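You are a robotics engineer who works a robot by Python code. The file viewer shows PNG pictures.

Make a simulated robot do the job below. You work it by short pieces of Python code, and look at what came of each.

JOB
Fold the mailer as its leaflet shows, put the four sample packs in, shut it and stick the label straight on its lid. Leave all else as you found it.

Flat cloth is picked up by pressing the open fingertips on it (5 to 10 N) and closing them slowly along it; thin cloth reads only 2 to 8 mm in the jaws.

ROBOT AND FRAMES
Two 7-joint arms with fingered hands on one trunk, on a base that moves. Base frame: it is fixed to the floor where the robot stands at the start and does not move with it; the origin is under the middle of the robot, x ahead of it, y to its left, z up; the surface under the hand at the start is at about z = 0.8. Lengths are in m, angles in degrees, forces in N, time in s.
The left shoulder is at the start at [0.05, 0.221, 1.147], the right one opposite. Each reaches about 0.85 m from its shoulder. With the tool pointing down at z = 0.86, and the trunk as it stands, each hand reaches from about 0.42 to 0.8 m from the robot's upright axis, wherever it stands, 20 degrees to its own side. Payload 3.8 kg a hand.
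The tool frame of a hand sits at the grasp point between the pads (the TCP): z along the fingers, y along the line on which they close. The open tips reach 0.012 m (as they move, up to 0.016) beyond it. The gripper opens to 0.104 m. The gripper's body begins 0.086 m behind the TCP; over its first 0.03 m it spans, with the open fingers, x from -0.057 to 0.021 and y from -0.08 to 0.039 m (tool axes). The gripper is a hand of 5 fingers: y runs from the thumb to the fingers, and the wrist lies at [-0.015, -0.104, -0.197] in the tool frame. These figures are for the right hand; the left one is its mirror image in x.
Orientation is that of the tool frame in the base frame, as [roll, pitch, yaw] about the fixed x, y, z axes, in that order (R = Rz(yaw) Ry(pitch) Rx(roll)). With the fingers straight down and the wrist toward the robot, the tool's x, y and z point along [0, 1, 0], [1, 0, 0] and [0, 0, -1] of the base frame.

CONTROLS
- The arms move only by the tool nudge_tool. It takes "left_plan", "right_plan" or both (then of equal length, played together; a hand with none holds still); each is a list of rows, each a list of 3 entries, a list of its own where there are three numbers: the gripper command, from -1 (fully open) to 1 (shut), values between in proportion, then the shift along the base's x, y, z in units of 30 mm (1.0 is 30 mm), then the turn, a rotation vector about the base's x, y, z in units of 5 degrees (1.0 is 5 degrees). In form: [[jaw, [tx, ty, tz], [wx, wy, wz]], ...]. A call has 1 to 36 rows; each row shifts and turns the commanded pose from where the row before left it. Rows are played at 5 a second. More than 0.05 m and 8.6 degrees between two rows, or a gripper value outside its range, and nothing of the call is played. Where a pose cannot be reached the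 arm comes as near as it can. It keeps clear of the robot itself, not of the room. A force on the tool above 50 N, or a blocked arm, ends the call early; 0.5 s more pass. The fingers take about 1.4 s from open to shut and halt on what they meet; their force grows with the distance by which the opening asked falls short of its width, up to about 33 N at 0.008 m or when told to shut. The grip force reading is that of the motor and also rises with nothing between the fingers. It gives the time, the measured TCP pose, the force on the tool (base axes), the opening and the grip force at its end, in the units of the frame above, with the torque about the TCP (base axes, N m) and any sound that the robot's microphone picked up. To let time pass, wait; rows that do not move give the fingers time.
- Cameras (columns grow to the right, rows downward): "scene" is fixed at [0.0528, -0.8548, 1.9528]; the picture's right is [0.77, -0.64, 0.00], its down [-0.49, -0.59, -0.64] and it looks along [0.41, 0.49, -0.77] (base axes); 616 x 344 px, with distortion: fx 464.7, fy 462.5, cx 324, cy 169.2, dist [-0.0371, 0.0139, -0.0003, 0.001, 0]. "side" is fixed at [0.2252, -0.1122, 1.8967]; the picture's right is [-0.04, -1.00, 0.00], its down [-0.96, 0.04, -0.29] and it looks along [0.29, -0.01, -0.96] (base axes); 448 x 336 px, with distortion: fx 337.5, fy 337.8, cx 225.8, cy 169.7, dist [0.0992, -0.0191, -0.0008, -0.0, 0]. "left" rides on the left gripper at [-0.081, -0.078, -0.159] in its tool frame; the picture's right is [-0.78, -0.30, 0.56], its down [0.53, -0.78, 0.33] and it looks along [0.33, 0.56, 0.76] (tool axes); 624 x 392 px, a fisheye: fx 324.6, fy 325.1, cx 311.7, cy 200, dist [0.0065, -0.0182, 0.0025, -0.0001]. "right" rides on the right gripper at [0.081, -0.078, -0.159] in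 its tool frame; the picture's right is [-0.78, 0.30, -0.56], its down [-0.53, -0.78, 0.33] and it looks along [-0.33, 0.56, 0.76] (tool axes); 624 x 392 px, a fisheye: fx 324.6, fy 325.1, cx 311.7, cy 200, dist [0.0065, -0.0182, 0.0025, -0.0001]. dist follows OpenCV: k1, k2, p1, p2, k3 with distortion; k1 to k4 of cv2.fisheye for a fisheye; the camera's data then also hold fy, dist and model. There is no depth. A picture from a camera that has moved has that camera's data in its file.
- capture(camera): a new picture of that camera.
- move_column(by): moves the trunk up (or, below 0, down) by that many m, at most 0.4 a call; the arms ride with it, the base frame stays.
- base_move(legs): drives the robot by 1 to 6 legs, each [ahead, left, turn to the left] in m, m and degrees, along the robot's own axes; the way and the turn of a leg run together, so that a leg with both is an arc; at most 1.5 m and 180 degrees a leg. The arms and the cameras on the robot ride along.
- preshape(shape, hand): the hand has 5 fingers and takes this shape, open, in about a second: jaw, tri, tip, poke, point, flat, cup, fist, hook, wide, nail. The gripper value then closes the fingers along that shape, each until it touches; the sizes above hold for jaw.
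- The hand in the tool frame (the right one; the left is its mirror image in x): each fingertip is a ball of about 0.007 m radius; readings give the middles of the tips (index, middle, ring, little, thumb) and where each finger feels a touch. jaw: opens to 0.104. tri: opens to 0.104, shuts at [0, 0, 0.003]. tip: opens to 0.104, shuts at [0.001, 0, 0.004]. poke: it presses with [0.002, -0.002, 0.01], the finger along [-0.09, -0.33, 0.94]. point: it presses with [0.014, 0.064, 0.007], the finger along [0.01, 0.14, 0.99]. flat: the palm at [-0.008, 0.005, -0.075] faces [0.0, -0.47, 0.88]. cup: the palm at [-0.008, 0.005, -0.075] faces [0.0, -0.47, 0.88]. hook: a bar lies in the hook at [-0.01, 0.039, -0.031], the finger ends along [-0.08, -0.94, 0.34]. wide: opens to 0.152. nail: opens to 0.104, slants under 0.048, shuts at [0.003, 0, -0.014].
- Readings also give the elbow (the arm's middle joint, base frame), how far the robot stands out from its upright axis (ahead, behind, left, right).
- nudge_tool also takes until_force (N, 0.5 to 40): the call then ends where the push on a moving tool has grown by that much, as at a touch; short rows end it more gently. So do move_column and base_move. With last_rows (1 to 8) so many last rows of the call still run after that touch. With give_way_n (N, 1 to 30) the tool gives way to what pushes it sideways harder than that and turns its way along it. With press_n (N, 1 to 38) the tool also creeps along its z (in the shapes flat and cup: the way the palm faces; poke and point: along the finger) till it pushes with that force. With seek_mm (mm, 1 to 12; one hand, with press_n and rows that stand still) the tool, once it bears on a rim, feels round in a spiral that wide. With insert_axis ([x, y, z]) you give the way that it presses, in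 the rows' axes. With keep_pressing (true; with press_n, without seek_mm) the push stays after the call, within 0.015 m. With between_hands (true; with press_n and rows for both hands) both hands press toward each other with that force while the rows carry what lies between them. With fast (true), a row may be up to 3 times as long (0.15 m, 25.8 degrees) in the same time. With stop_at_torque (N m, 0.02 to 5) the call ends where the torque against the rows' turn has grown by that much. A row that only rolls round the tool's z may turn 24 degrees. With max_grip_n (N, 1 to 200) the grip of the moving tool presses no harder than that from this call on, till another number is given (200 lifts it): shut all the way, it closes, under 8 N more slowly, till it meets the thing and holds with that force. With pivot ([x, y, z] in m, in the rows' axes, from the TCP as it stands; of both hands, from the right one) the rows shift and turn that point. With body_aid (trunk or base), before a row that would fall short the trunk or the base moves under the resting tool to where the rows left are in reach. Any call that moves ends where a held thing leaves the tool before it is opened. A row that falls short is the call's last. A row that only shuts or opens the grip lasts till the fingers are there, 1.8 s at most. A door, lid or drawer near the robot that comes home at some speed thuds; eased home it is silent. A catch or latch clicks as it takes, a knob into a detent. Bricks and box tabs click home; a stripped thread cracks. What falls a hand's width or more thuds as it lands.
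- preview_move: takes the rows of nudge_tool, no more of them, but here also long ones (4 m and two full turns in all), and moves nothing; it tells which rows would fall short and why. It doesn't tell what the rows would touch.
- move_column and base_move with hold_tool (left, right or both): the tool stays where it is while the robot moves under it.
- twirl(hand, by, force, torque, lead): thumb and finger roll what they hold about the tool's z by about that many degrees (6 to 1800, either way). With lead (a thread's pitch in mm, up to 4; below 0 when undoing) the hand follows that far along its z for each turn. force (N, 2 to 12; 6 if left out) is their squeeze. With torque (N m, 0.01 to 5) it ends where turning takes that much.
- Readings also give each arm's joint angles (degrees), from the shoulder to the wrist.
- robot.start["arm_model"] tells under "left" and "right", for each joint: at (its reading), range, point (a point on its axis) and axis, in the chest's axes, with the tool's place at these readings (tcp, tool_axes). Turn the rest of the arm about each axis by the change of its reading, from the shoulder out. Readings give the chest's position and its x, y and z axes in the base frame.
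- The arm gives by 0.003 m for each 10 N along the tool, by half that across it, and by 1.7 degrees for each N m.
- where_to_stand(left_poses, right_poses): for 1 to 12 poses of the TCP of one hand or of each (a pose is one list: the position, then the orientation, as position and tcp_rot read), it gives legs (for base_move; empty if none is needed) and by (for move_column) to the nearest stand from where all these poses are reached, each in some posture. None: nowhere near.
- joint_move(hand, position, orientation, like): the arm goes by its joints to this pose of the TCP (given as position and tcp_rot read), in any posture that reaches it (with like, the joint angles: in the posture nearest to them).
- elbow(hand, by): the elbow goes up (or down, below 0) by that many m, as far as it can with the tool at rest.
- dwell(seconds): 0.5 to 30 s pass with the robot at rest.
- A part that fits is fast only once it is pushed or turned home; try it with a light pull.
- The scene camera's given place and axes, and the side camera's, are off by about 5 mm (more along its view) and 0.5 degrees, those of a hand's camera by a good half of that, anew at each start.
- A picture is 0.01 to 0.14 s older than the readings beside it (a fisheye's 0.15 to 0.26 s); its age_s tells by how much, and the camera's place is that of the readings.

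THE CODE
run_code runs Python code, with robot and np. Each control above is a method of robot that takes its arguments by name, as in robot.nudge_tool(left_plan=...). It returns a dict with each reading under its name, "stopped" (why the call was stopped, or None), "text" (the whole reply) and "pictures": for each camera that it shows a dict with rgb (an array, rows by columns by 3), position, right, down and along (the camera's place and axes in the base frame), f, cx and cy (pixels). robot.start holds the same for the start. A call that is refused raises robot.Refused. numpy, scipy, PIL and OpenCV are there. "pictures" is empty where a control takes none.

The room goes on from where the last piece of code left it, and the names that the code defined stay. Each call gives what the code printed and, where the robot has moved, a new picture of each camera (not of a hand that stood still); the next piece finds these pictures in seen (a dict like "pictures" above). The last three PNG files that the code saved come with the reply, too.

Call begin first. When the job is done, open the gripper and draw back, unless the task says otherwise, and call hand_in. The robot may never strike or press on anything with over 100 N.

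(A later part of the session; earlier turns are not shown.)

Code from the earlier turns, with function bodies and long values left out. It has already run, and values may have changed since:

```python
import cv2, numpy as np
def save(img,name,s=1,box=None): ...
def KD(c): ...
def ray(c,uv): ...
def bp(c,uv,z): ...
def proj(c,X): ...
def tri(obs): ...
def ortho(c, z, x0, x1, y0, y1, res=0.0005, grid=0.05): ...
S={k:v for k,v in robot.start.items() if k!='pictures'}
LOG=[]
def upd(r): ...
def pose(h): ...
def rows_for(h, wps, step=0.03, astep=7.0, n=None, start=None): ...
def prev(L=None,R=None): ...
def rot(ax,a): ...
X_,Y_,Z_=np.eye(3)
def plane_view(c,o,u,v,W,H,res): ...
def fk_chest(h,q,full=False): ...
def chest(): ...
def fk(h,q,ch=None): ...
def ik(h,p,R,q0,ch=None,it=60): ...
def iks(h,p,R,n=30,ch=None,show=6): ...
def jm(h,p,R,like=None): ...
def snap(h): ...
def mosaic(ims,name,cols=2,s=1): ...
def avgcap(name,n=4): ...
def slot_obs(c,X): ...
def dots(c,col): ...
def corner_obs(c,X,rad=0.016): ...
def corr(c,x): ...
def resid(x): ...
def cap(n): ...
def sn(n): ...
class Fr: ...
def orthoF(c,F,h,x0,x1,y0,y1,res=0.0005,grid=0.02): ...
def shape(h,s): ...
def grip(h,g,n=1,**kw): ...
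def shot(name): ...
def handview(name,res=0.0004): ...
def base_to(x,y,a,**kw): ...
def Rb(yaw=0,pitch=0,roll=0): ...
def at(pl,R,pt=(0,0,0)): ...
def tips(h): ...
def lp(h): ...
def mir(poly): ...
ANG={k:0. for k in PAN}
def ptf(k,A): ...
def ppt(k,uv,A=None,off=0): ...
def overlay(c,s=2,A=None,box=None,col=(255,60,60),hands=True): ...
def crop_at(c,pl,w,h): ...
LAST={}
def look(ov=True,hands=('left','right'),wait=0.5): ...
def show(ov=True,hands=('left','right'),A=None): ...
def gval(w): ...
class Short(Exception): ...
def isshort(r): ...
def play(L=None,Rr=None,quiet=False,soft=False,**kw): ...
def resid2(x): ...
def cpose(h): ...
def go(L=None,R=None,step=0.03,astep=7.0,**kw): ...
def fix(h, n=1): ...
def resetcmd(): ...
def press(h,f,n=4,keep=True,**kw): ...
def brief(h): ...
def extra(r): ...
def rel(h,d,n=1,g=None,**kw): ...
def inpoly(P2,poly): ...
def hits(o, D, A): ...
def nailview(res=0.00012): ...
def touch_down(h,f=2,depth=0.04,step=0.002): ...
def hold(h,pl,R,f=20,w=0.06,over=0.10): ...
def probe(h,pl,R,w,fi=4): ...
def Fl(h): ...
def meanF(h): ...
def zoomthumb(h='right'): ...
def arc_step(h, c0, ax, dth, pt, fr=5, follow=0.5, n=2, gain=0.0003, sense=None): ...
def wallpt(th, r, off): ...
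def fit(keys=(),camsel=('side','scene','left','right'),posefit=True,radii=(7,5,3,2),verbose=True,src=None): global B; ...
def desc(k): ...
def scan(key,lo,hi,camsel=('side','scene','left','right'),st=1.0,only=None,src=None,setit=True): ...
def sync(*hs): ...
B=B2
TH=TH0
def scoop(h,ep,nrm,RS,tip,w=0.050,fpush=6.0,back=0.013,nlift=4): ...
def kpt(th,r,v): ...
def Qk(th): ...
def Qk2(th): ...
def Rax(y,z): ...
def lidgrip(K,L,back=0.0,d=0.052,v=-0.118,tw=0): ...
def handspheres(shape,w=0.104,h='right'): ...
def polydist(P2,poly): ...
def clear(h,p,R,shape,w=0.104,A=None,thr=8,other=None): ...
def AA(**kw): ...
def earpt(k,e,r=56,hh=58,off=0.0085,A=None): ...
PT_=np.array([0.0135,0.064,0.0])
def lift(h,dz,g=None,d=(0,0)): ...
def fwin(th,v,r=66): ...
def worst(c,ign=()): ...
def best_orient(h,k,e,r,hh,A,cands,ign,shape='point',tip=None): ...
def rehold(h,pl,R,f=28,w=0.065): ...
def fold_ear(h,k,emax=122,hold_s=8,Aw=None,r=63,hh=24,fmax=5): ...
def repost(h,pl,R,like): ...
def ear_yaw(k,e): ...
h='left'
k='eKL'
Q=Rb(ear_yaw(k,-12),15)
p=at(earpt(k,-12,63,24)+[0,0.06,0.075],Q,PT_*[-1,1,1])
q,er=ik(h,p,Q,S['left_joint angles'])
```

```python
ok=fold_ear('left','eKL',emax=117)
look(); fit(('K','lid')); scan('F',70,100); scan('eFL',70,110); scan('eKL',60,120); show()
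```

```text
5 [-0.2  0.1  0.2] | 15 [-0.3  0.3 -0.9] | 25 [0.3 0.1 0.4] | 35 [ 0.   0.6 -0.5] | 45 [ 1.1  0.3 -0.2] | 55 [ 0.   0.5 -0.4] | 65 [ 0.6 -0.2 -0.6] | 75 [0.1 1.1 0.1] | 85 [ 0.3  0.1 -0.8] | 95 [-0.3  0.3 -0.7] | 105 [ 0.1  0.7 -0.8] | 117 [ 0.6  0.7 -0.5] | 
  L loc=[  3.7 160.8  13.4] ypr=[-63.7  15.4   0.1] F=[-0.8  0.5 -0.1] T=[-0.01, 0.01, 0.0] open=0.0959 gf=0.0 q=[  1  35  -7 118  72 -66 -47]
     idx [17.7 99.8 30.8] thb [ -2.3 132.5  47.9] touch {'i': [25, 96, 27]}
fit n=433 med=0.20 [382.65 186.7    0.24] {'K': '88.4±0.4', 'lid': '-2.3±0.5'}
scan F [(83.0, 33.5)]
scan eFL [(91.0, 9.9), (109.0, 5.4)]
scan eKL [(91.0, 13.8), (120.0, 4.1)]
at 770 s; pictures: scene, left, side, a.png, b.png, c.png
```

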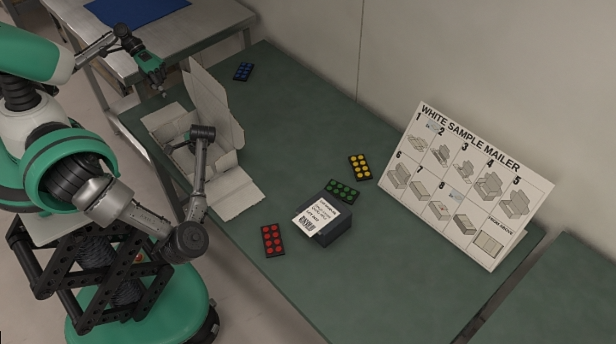

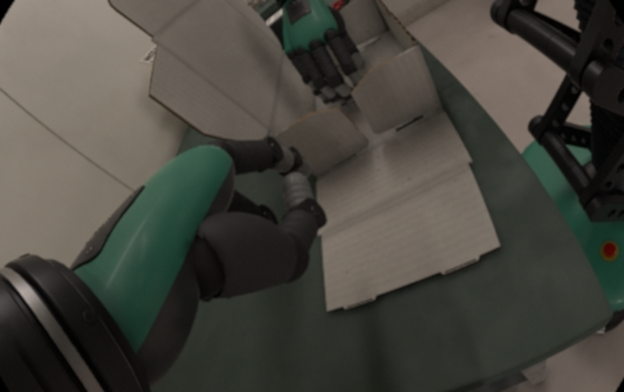

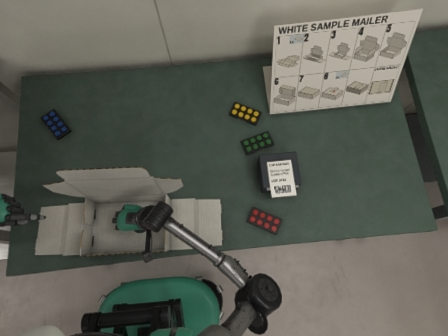

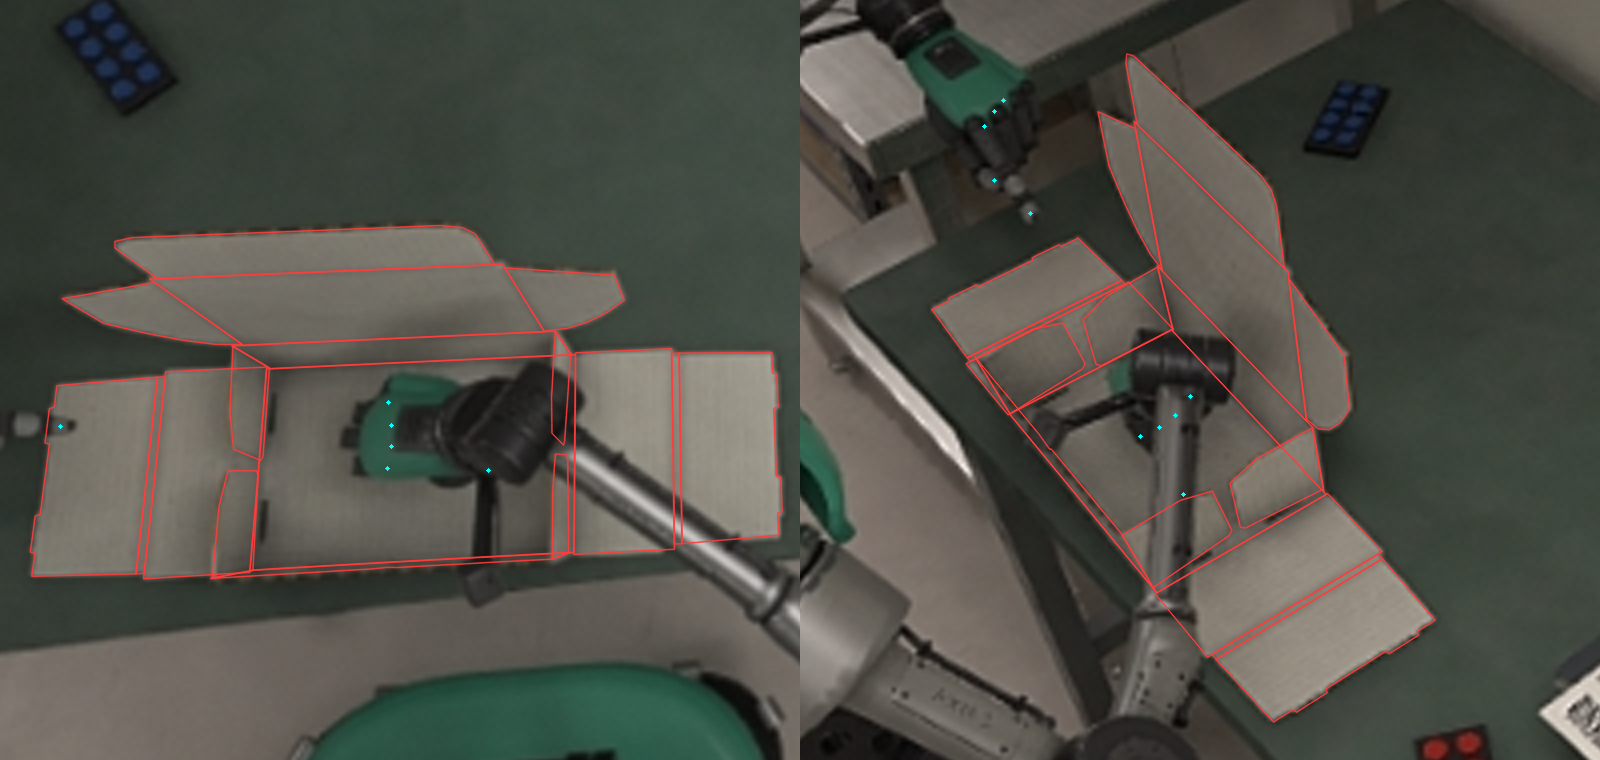

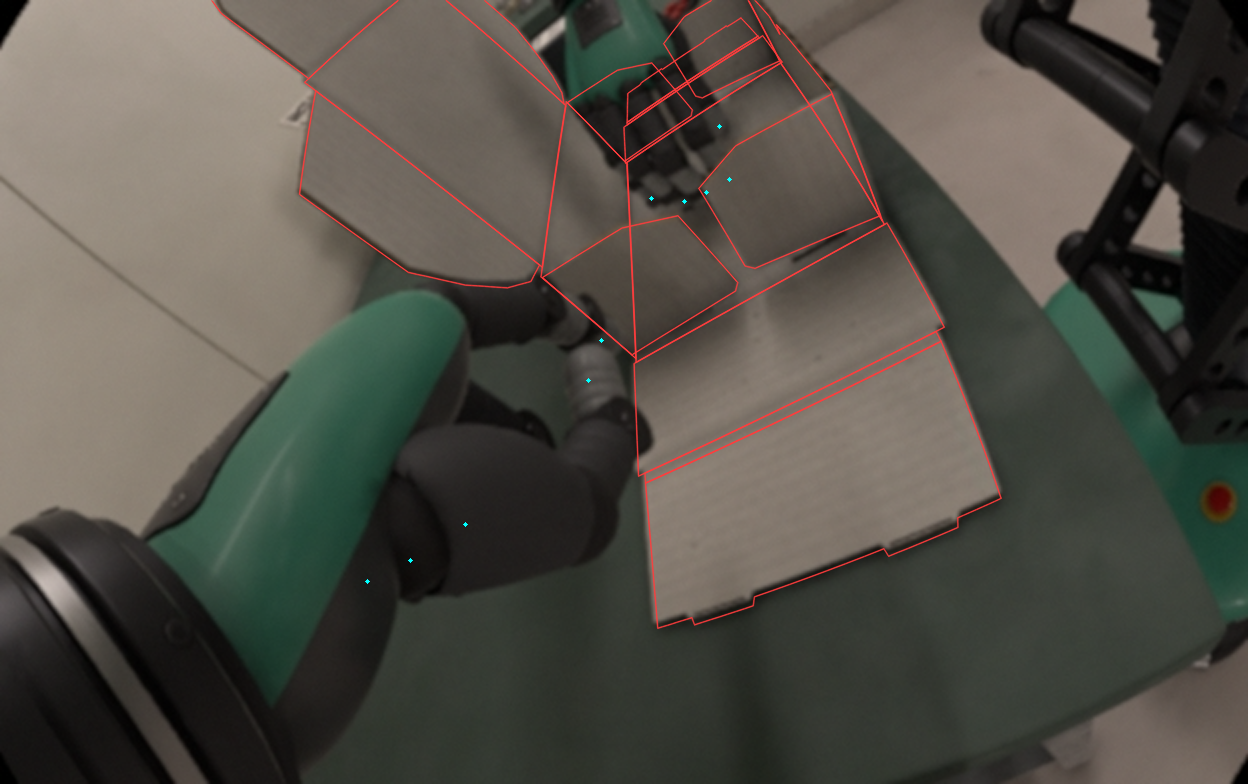

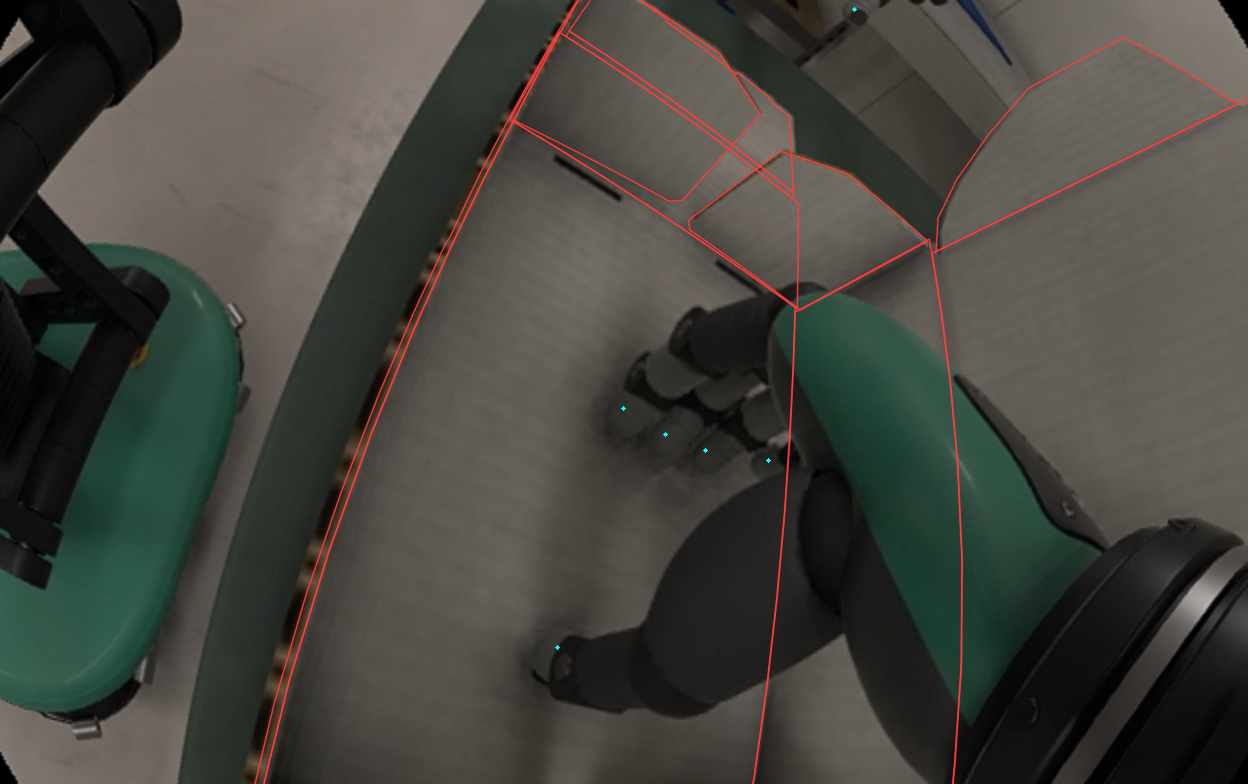

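```python
MX=np.array([-1,1,1]); THL=TH*MX; NL=TH+[-0.002,0.005,0.006]; NLL=NL*MX
for v in (-0.035,-0.045,-0.055):
  for w in (0.065,0.05):
    print(v,w,{k:x for k,x in clear('right',at([-0.008,v,0.014],Rb(82)),Rb(82),'jaw',w,thr=20).items() if 'floor' not in k and 'table' not in k})
RS=Rb(-110,6); q=S['left_joint angles']
for th in (0,15,30,45,60,75,85):
    Q=rot(B.R.apply(X_),th*0.5)*RS; t=np.radians(th); pl=np.array([-0.005,0.1235+0.162*np.cos(t),0.003+0.162*np.sin(t)])
    p=at(pl,Q,NLL); q,er=ik('left',p,Q,q)
    print(th,np.round(q),round(er,4),clear('left',p,Q,'nail',0.05,A=AA(oL=th),thr=12,other=('jaw',0.065)))
```

```text
-0.035 0.065 {}
-0.035 0.05 {}
-0.045 0.065 {}
-0.045 0.05 {}
-0.055 0.065 {'T-eFR': 12, 'Ttip-eFR': 12, 'T-eKR': 17, 'Ttip-eKR': 17}
-0.055 0.05 {'T-eFR': 16, 'Ttip-eFR': 16, 'T-eKR': 19, 'Ttip-eKR': 19}
0 [ 22.  44. -17.  96.  90. -99. -89.] 0.0 {'itip-iL': 6, 'Ttip-iL': 2, 'itip-table': 8, 'T-table': 8, 'Ttip-table': 2}
15 [  27.   45.  -20.  103.   87. -102.  -79.] 0.0001 {'Ttip-iL': 2}
30 [  34.   44.  -24.  108.   84. -107.  -68.] 0.0001 {'Ttip-iL': 3}
45 [  42.   40.  -30.  110.   81. -113.  -58.] 0.0 {'Ttip-iL': 3}
60 [  55.   39.  -44.  110.   83. -113.  -48.] 0.0001 {'Ttip-iL': 3}
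75 [  67.   33.  -58.  107.   84. -113.  -39.] 0.0001 {'Ttip-iL': 3}
85 [  73.   28.  -65.  103.   85. -113.  -34.] 0.0 {'Ttip-iL': 3}
at 770 s; pictures: none, as the robot has not moved
```

```python
rehold('right',[-0.008,-0.047],Rb(82),28,0.065)
go(L=[(at([0.0,0.30,0.11],Rb(-100,8)),Rb(-100,8),None)],quiet=True); sync('left')
shape('left','nail')
look(); fit(('K','lid'))
RS=Rb(-110,6)
scoop('left',[-0.003,0.284,0],[0,-1,0],RS,THL,fpush=6.0)
look(); zoomthumb('left')
```

```text
STOPPED stopped in row 7 (right hand): the force on the tool changed by as much as was asked; the 
  R loc=[-10.1 -45.9  13.7] ypr=[82.   0.6 -0.3] F=[-1.8 -1.2 28.5] T=[0.0, 0.08, 0.03] open=0.0658 gf=0.1 q=[ 30  44 -42 118  68 -68 -33]
     idx [-10.8  -5.4   8.1] thb [-15.6 -87.   11.1] touch {'i': [-14, -2, 3], 'm': [3, -8, 3], 'T': [-21, -91, 3]}
left nail 0.0928 [[-0.0011, 0.0585, 0.0025], [0.0092, -0.0045, -0.048], [0.0253, -0.0085, -0.0572], [0.036, -0.0092, -0.0632], [-0.0009, -0.0566, 0.0032]]
fit n=441 med=0.22 [382.7  186.73   0.26] {'K': '87.9±0.4', 'lid': '-1.6±0.5'}
  STOPPED stopped in row 8 (left hand): the force on the tool changed by as much as was asked; the c
  L loc=[-12.3 256.2  -1.1] ypr=[-109.6    5.6   -0.1] F=[0.4 7.7 1.6] T=[0.03, -0.08, 0.1] open=0.0502 gf=0.0 q=[ 24  45 -20  96  91 -97 -88]
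     idx [-22.2 227.   14.1] thb [ -1.3 289.6   8.6] touch {'T': [-1, 285, 2]}
  L loc=[-12.7 257.    5. ] ypr=[-109.7    5.9   -0.3] F=[ 1.1  5.5 -0.2] T=[-0.04, -0.01, 0.05] open=0.0498 gf=0.1 q=[ 24  46 -19  96  92 -98 -87]
     idx [-22.6 227.9  20.3] thb [ -0.9 289.6  14.6] touch {'T': [-2, 283, 9]}
at 801 s; pictures: scene, right, left, side, a.png, b.png, c.png
```

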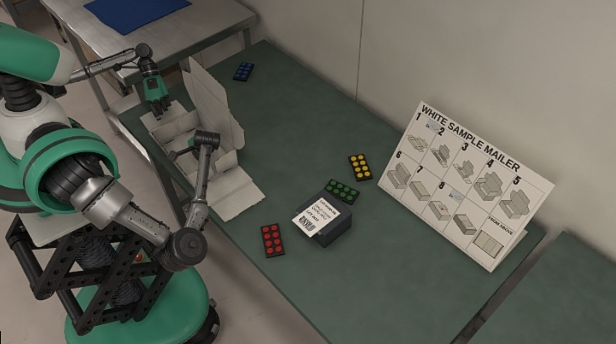

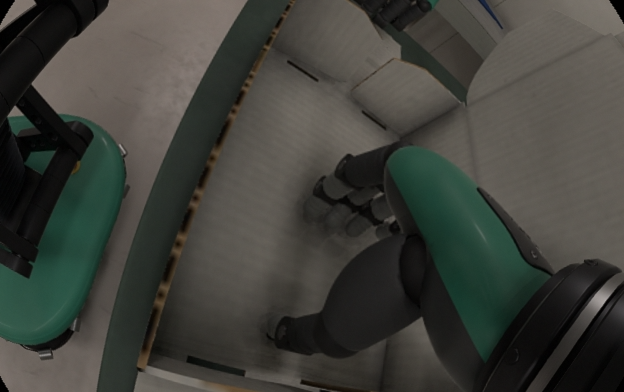

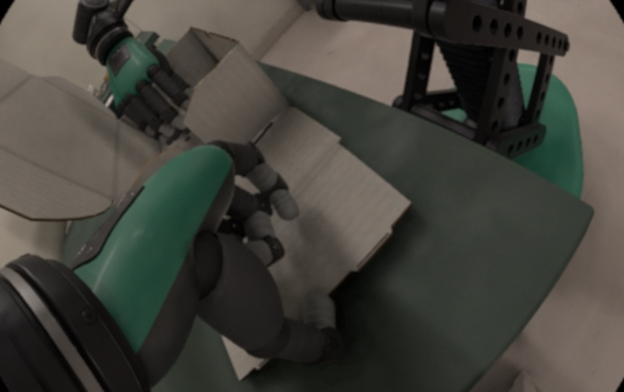

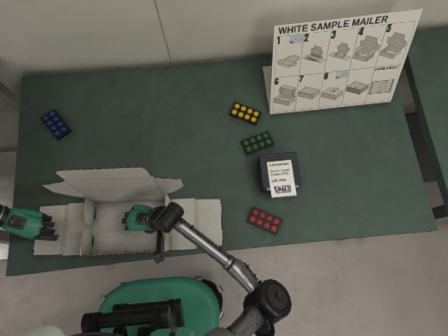

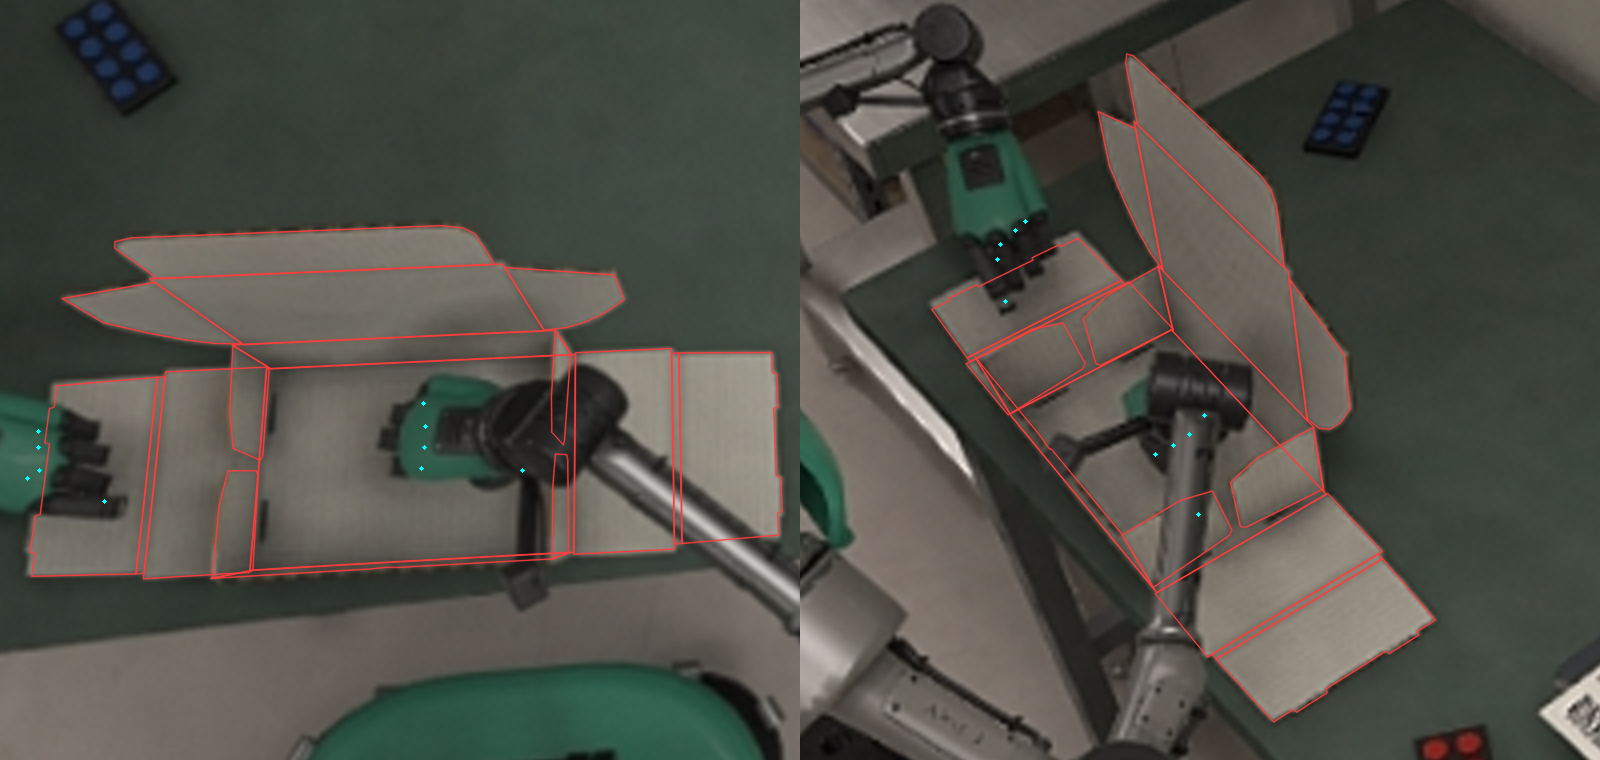

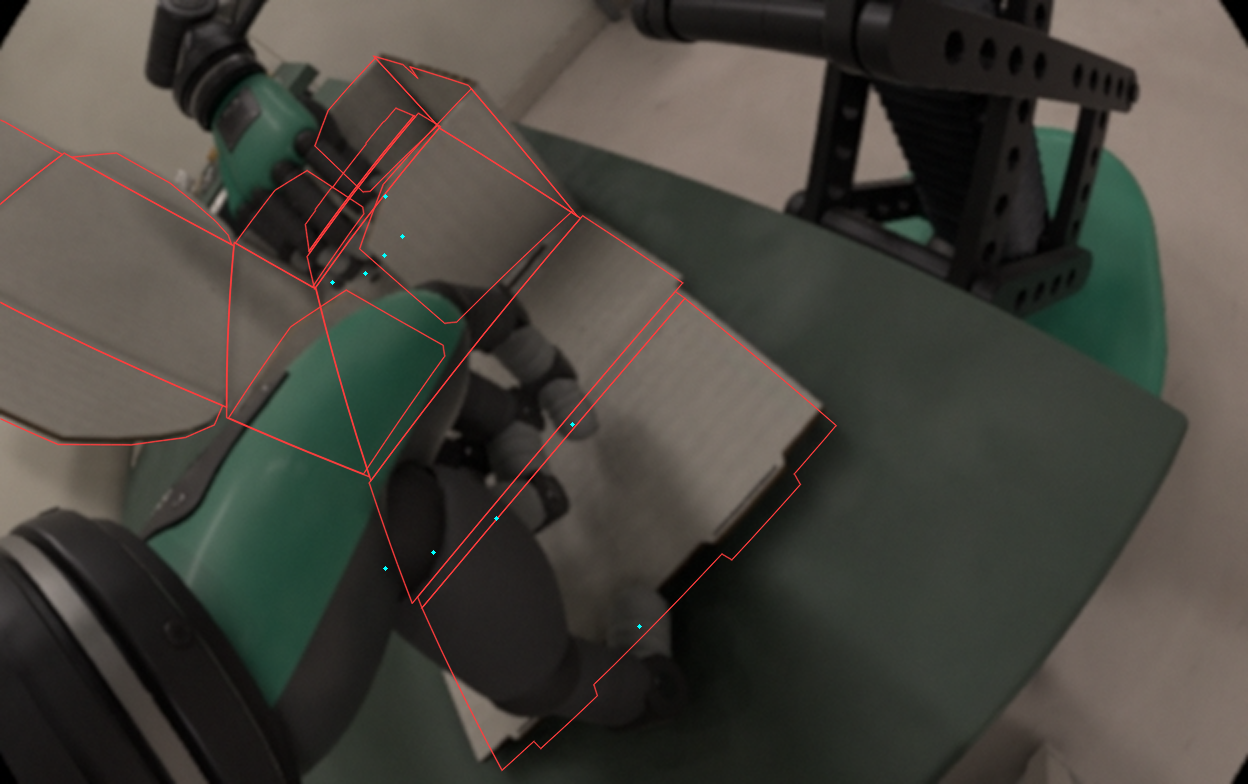

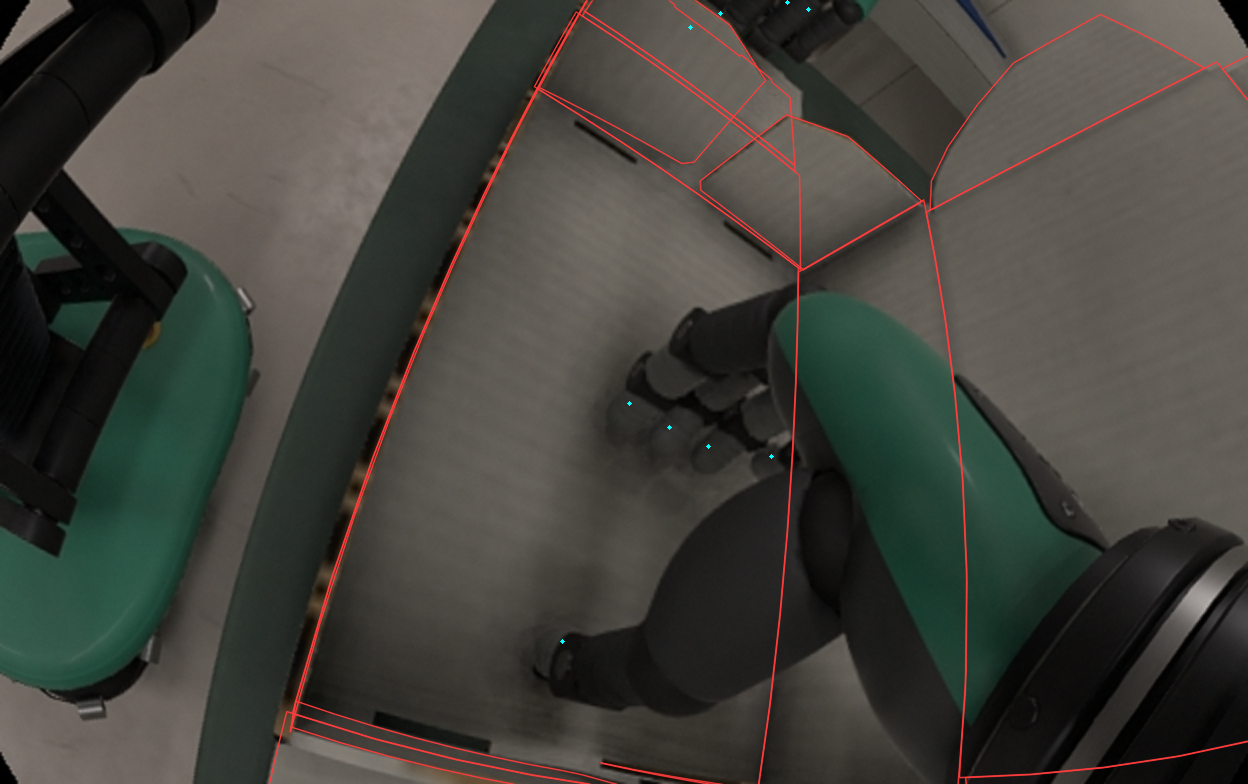

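```python
for i in range(7):
    th,fr_,ft=arc_step('left',[0,0.1235,0.001],[1,0,0],3,NLL,fr=3.5,follow=0.45)
    if fr_<0.7: break
brief('left')
ANG['oL']=th-8; ANG['sL']=8; ANG['iL']=8
look(); fit(('oL','sL'),posefit=False); show()
```

```text
th 3.2 r 160.2 Fr 5.0 Ft 0.1
th 6.2 r 160.9 Fr 4.6 Ft 0.4
th 9.6 r 160.3 Fr 2.9 Ft 0.3
th 13.2 r 160.8 Fr 2.1 Ft 0.3
th 15.8 r 160.9 Fr 1.0 Ft 0.5
th 18.5 r 159.0 Fr 2.5 Ft 1.1
th 21.5 r 158.5 Fr 2.9 Ft 0.9
  L loc=[-13.3 243.   58. ] ypr=[-109.9   -2.6   -2.9] F=[ 0.5  0.9 -0.3] T=[0.01, 0.0, 0.01] open=0.0500 gf=0.1 q=[  32   47  -24  105   89 -102  -74]
     idx [-23.5 211.9  68.6] thb [ -1.3 273.1  72.8] touch {'T': [-2, 269, 65]}
fit n=401 med=0.18 [382.69 186.73   0.26] {'oL': '15.8±1.5', 'sL': '10.2±3.2'}
at 811 s; pictures: scene, left, side, a.png, b.png, c.png
```

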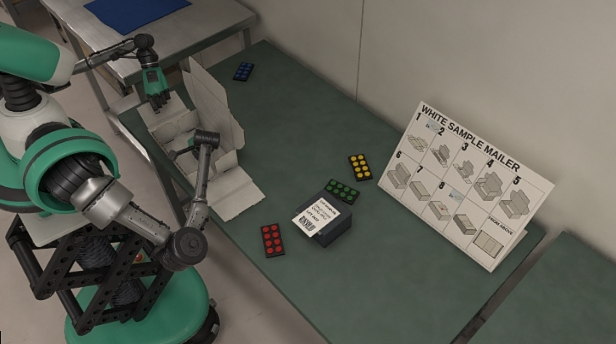

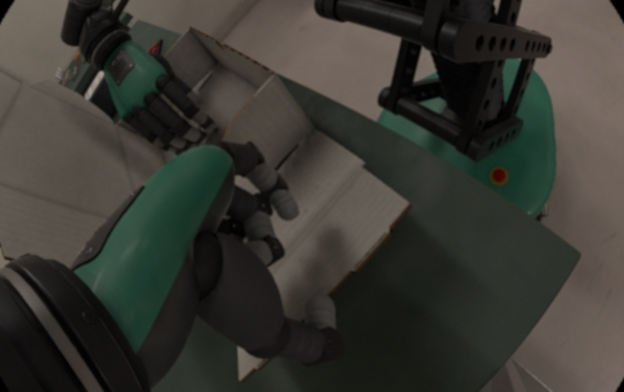

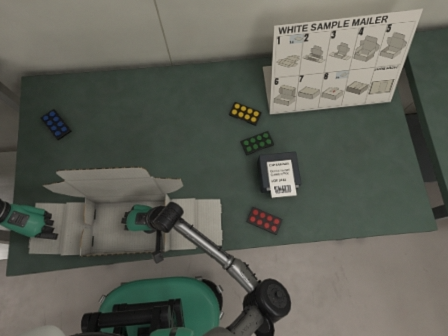

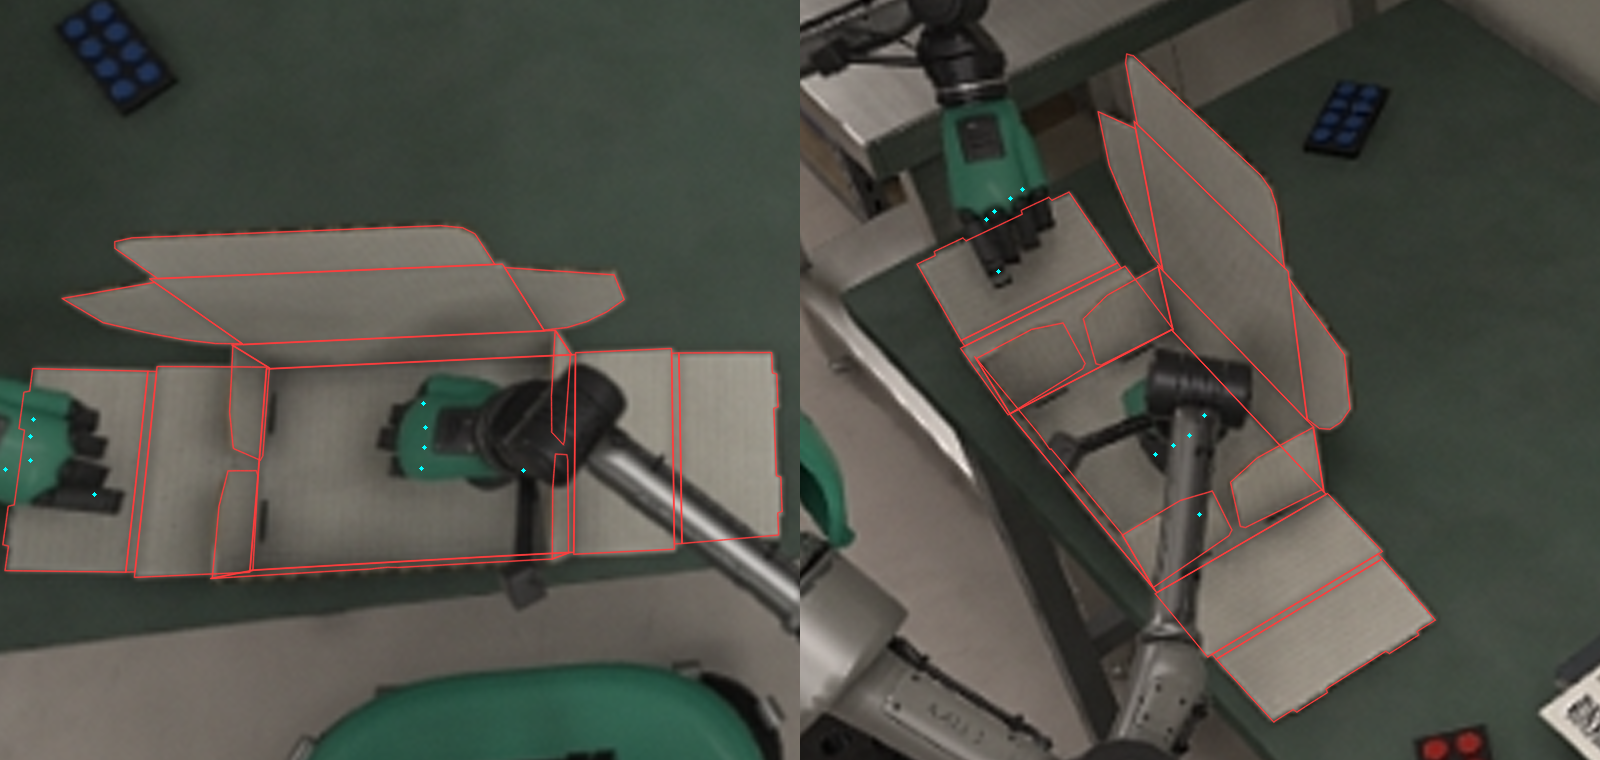

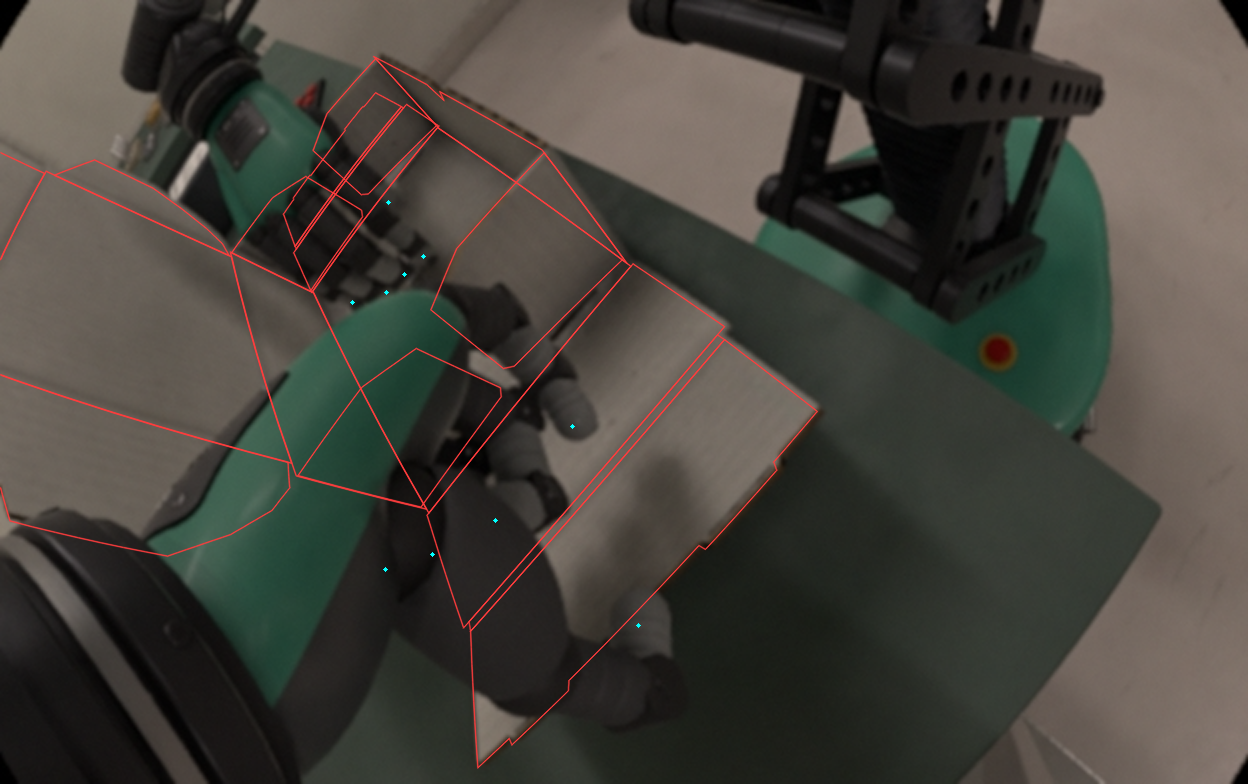

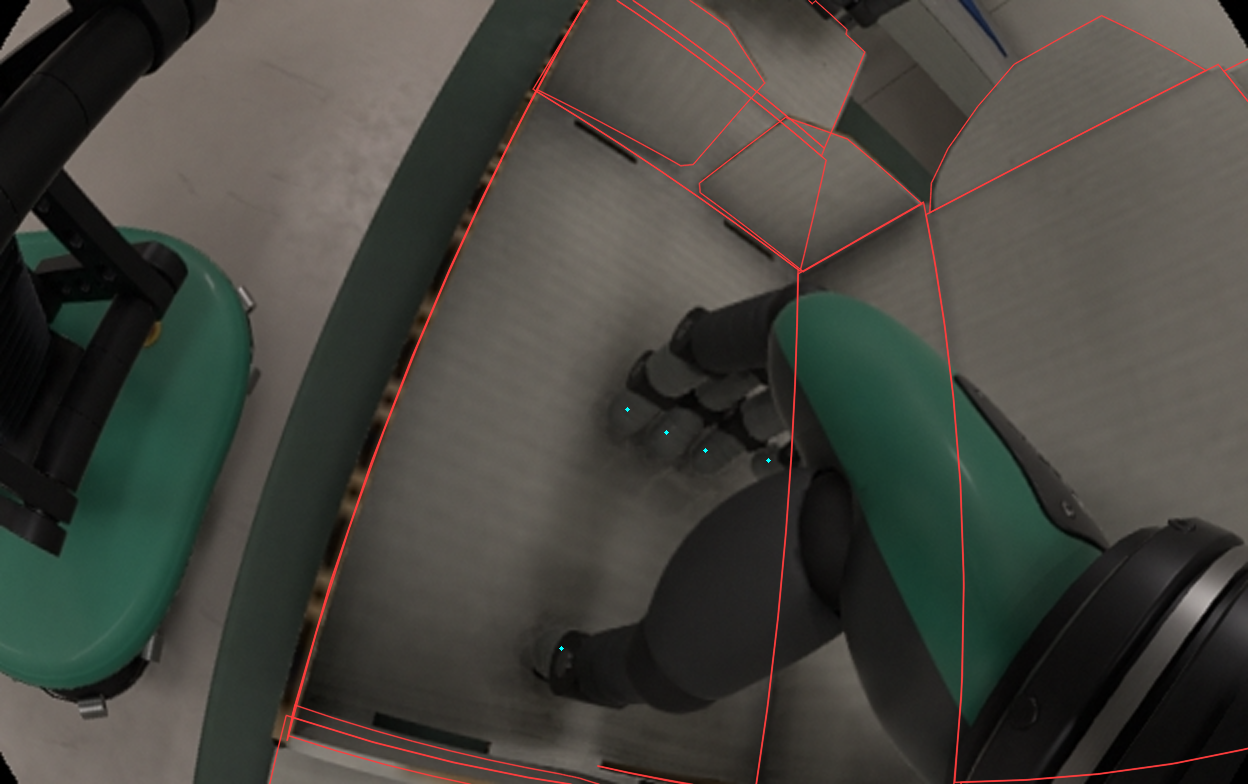

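```python
for i in range(10):
    th,fr_,ft=arc_step('left',[0,0.1235,0.001],[1,0,0],4,NLL,fr=2.0,follow=0.3,gain=0.00025)
    if LOG[-1].get('left_touch') is None or LOG[-1]['left_touch'][4] is None: print('no touch'); 
    if ft<-0.2 and fr_<0.3: break
brief('left')
ANG['oL']=th-6; ANG['sL']=10; ANG['iL']=10
look(); fit(('oL','sL'),posefit=False); show()
```

```text
th 24.5 r 158.9 Fr 1.0 Ft 0.8
th 28.4 r 157.7 Fr 1.4 Ft 0.4
th 32.4 r 158.0 Fr 1.0 Ft 0.8
th 36.9 r 157.0 Fr 2.4 Ft 0.7
th 40.9 r 157.1 Fr 2.3 Ft 0.8
th 44.9 r 158.7 Fr 0.8 Ft 1.1
th 48.4 r 156.1 Fr 2.3 Ft 0.5
th 52.8 r 157.4 Fr 1.7 Ft 1.0
th 57.1 r 155.9 Fr 2.8 Ft 0.9
th 60.5 r 158.2 Fr 2.0 Ft 1.2
  L loc=[-11.3 167.9 130.4] ypr=[-110.2  -13.9   -7.1] F=[-0.8  1.8  1.7] T=[-0.01, -0.01, 0.02] open=0.0498 gf=0.0 q=[  59   44  -48  110   92 -102  -50]
     idx [-21.3 135.2 134.3] thb [ -0.8 194.6 151.8] touch {'T': [-1, 192, 143]}
fit n=403 med=0.21 [382.68 186.73   0.26] {'oL': '54.6±0.9', 'sL': '11.7±1.9'}
at 825 s; pictures: scene, left, side, a.png, b.png, c.png
```

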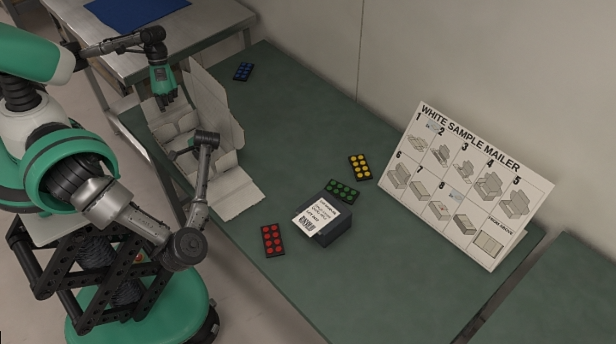

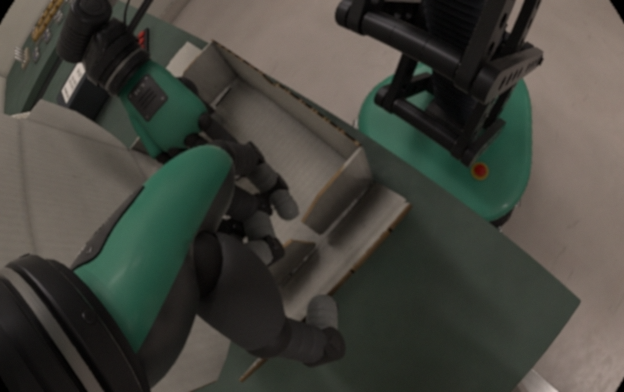

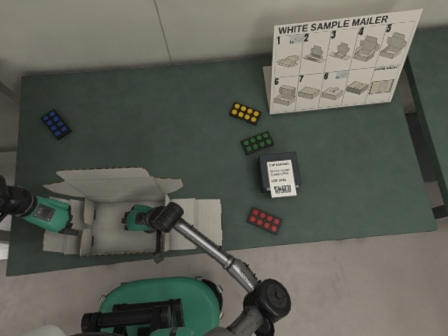

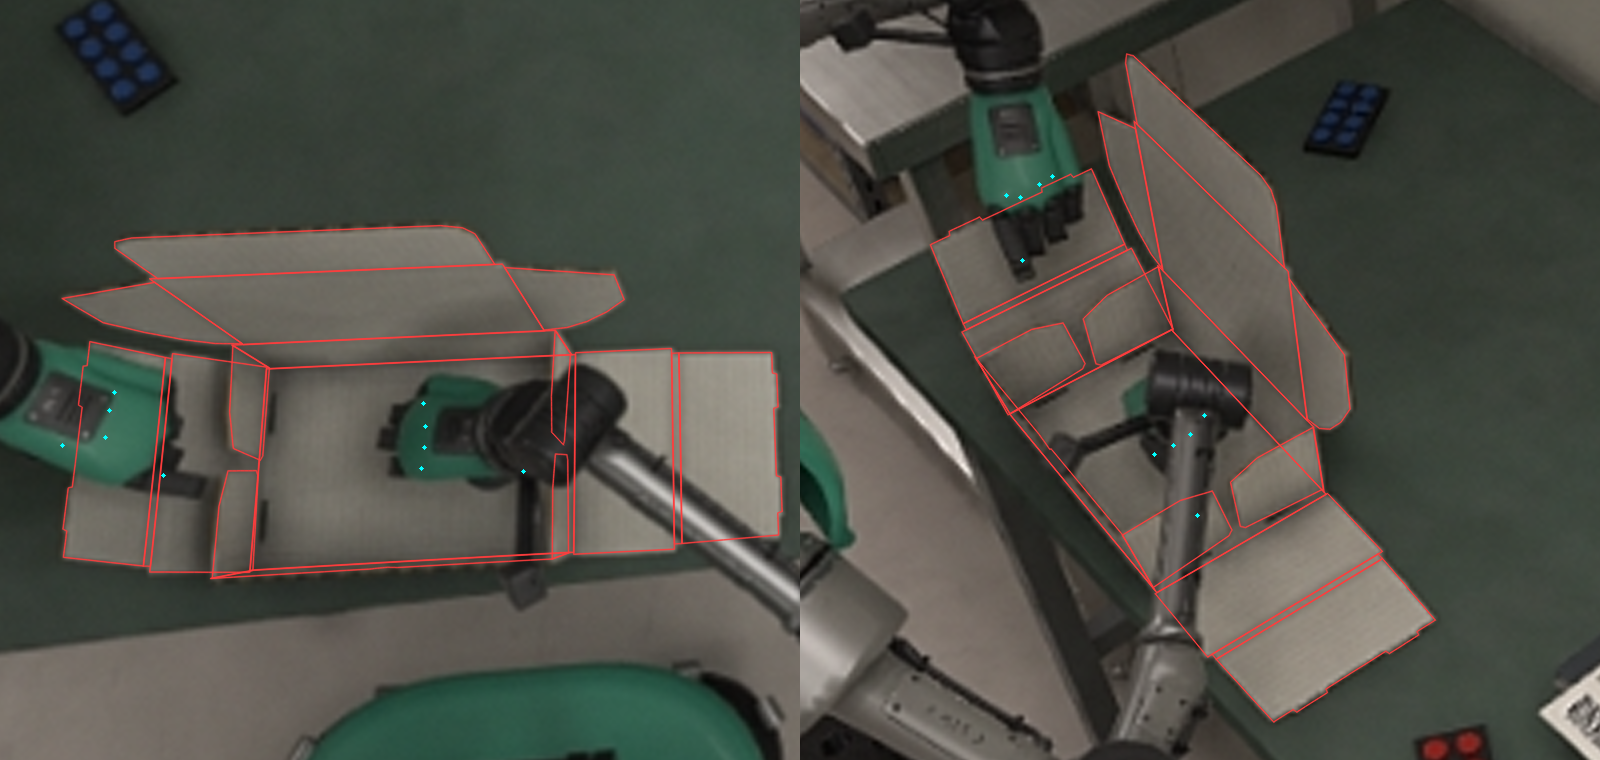

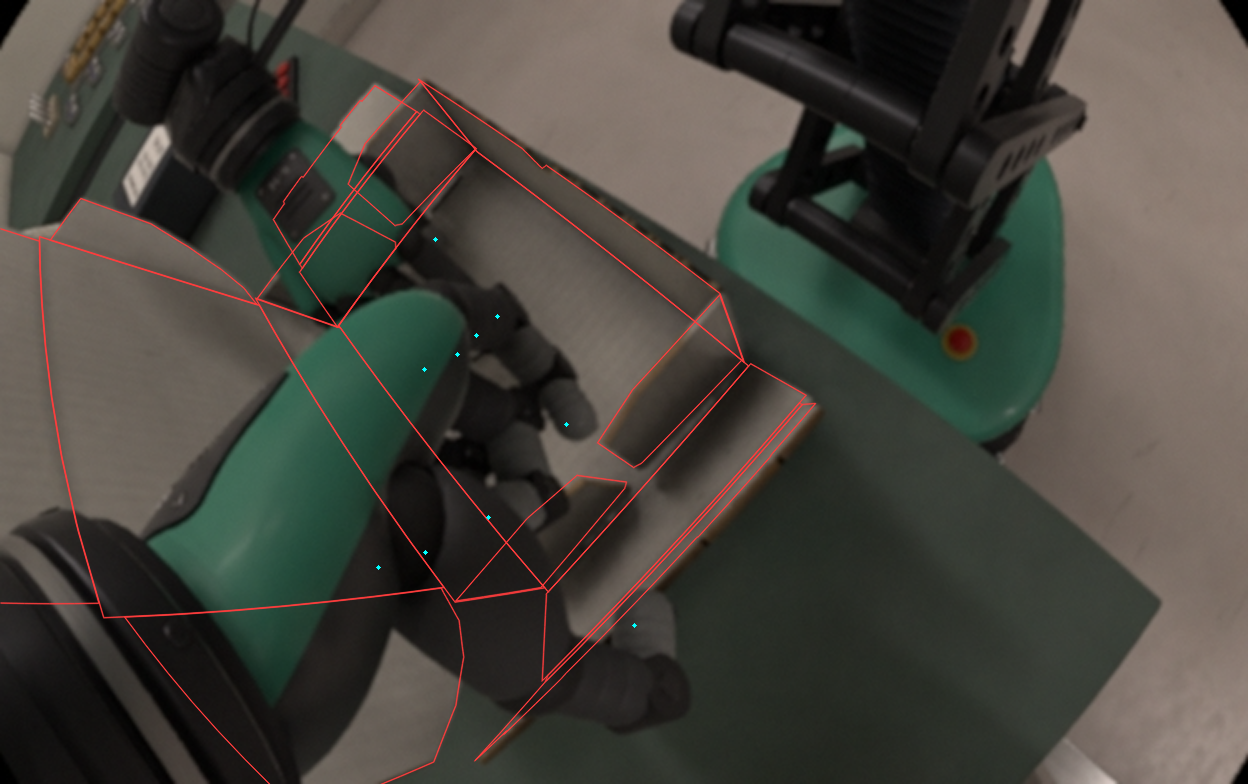

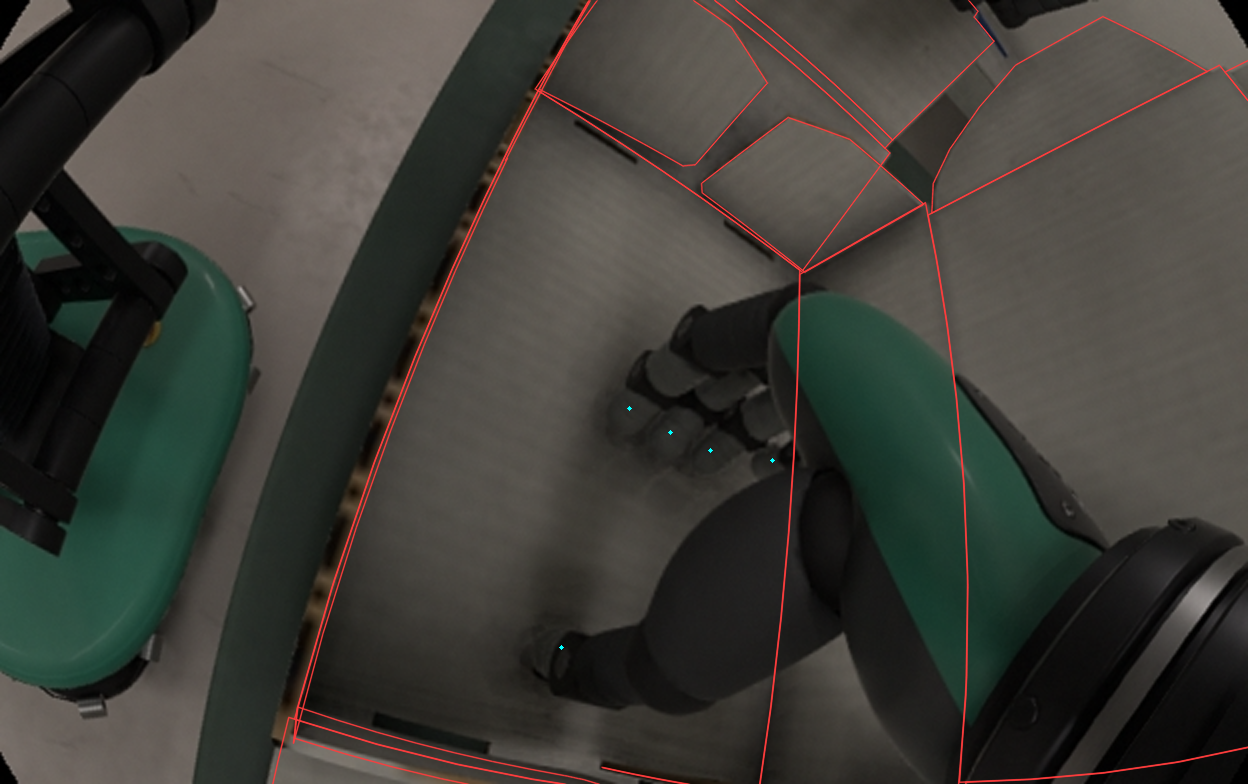

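```python
p,Q=pose('left'); print(clear('left',p,Q,'nail',0.05,thr=30,other=('jaw',0.065)))
for i in range(10):
    th,fr_,ft=arc_step('left',[0,0.1235,0.001],[1,0,0],4,NLL,fr=1.5,follow=-0.05,gain=0.00025)
    p,Q=pose('left'); c=clear('left',p,Q,'nail',0.05,thr=8); c={k:v for k,v in c.items() if 'lid' in k or 'dL' in k or 'tuck' in k}
    if c: print(c); break
    if (ft<-0.2 and fr_<0.3) or ft>4: break
brief('left')
ANG['oL']=88; ANG['sL']=14; ANG['iL']=12
look(); fit(('oL','sL','K','lid'),posefit=False); show()
```

```text
{'T-iL': 22, 'Ttip-iL': 1}
th 64.8 r 158.9 Fr 1.9 Ft 0.6
th 69.1 r 157.8 Fr 2.8 Ft 0.4
th 73.2 r 158.7 Fr 3.1 Ft 0.6
th 76.8 r 159.0 Fr 2.0 Ft 0.4
th 80.8 r 157.2 Fr 3.0 Ft 0.3
th 85.1 r 158.7 Fr 1.2 Ft 0.8
th 89.0 r 158.2 Fr 1.3 Ft 0.9
th 87.3 r 158.3 Fr 1.1 Ft 0.1
th 83.5 r 158.2 Fr 1.0 Ft 0.3
th 79.4 r 158.1 Fr 0.0 Ft 1.5
  L loc=[-12.4  59.4 140.7] ypr=[-110.4  -12.1   -6.4] F=[0.2 1.4 0.6] T=[-0.02, -0.01, 0.03] open=0.0500 gf=0.1 q=[  64   28  -54  105   88 -100  -40]
     idx [-22.6  27.  145.6] thb [ -1.7  87.4 160.3] touch {'T': [0, 84, 151]}
fit n=280 med=0.21 [382.68 186.73   0.26] {'oL': '89.2±1.3', 'sL': '21.4±2.5', 'K': '87.6±0.6', 'lid': '-1.1±0.9'}
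at 839 s; pictures: scene, left, side, a.png, b.png, c.png
```

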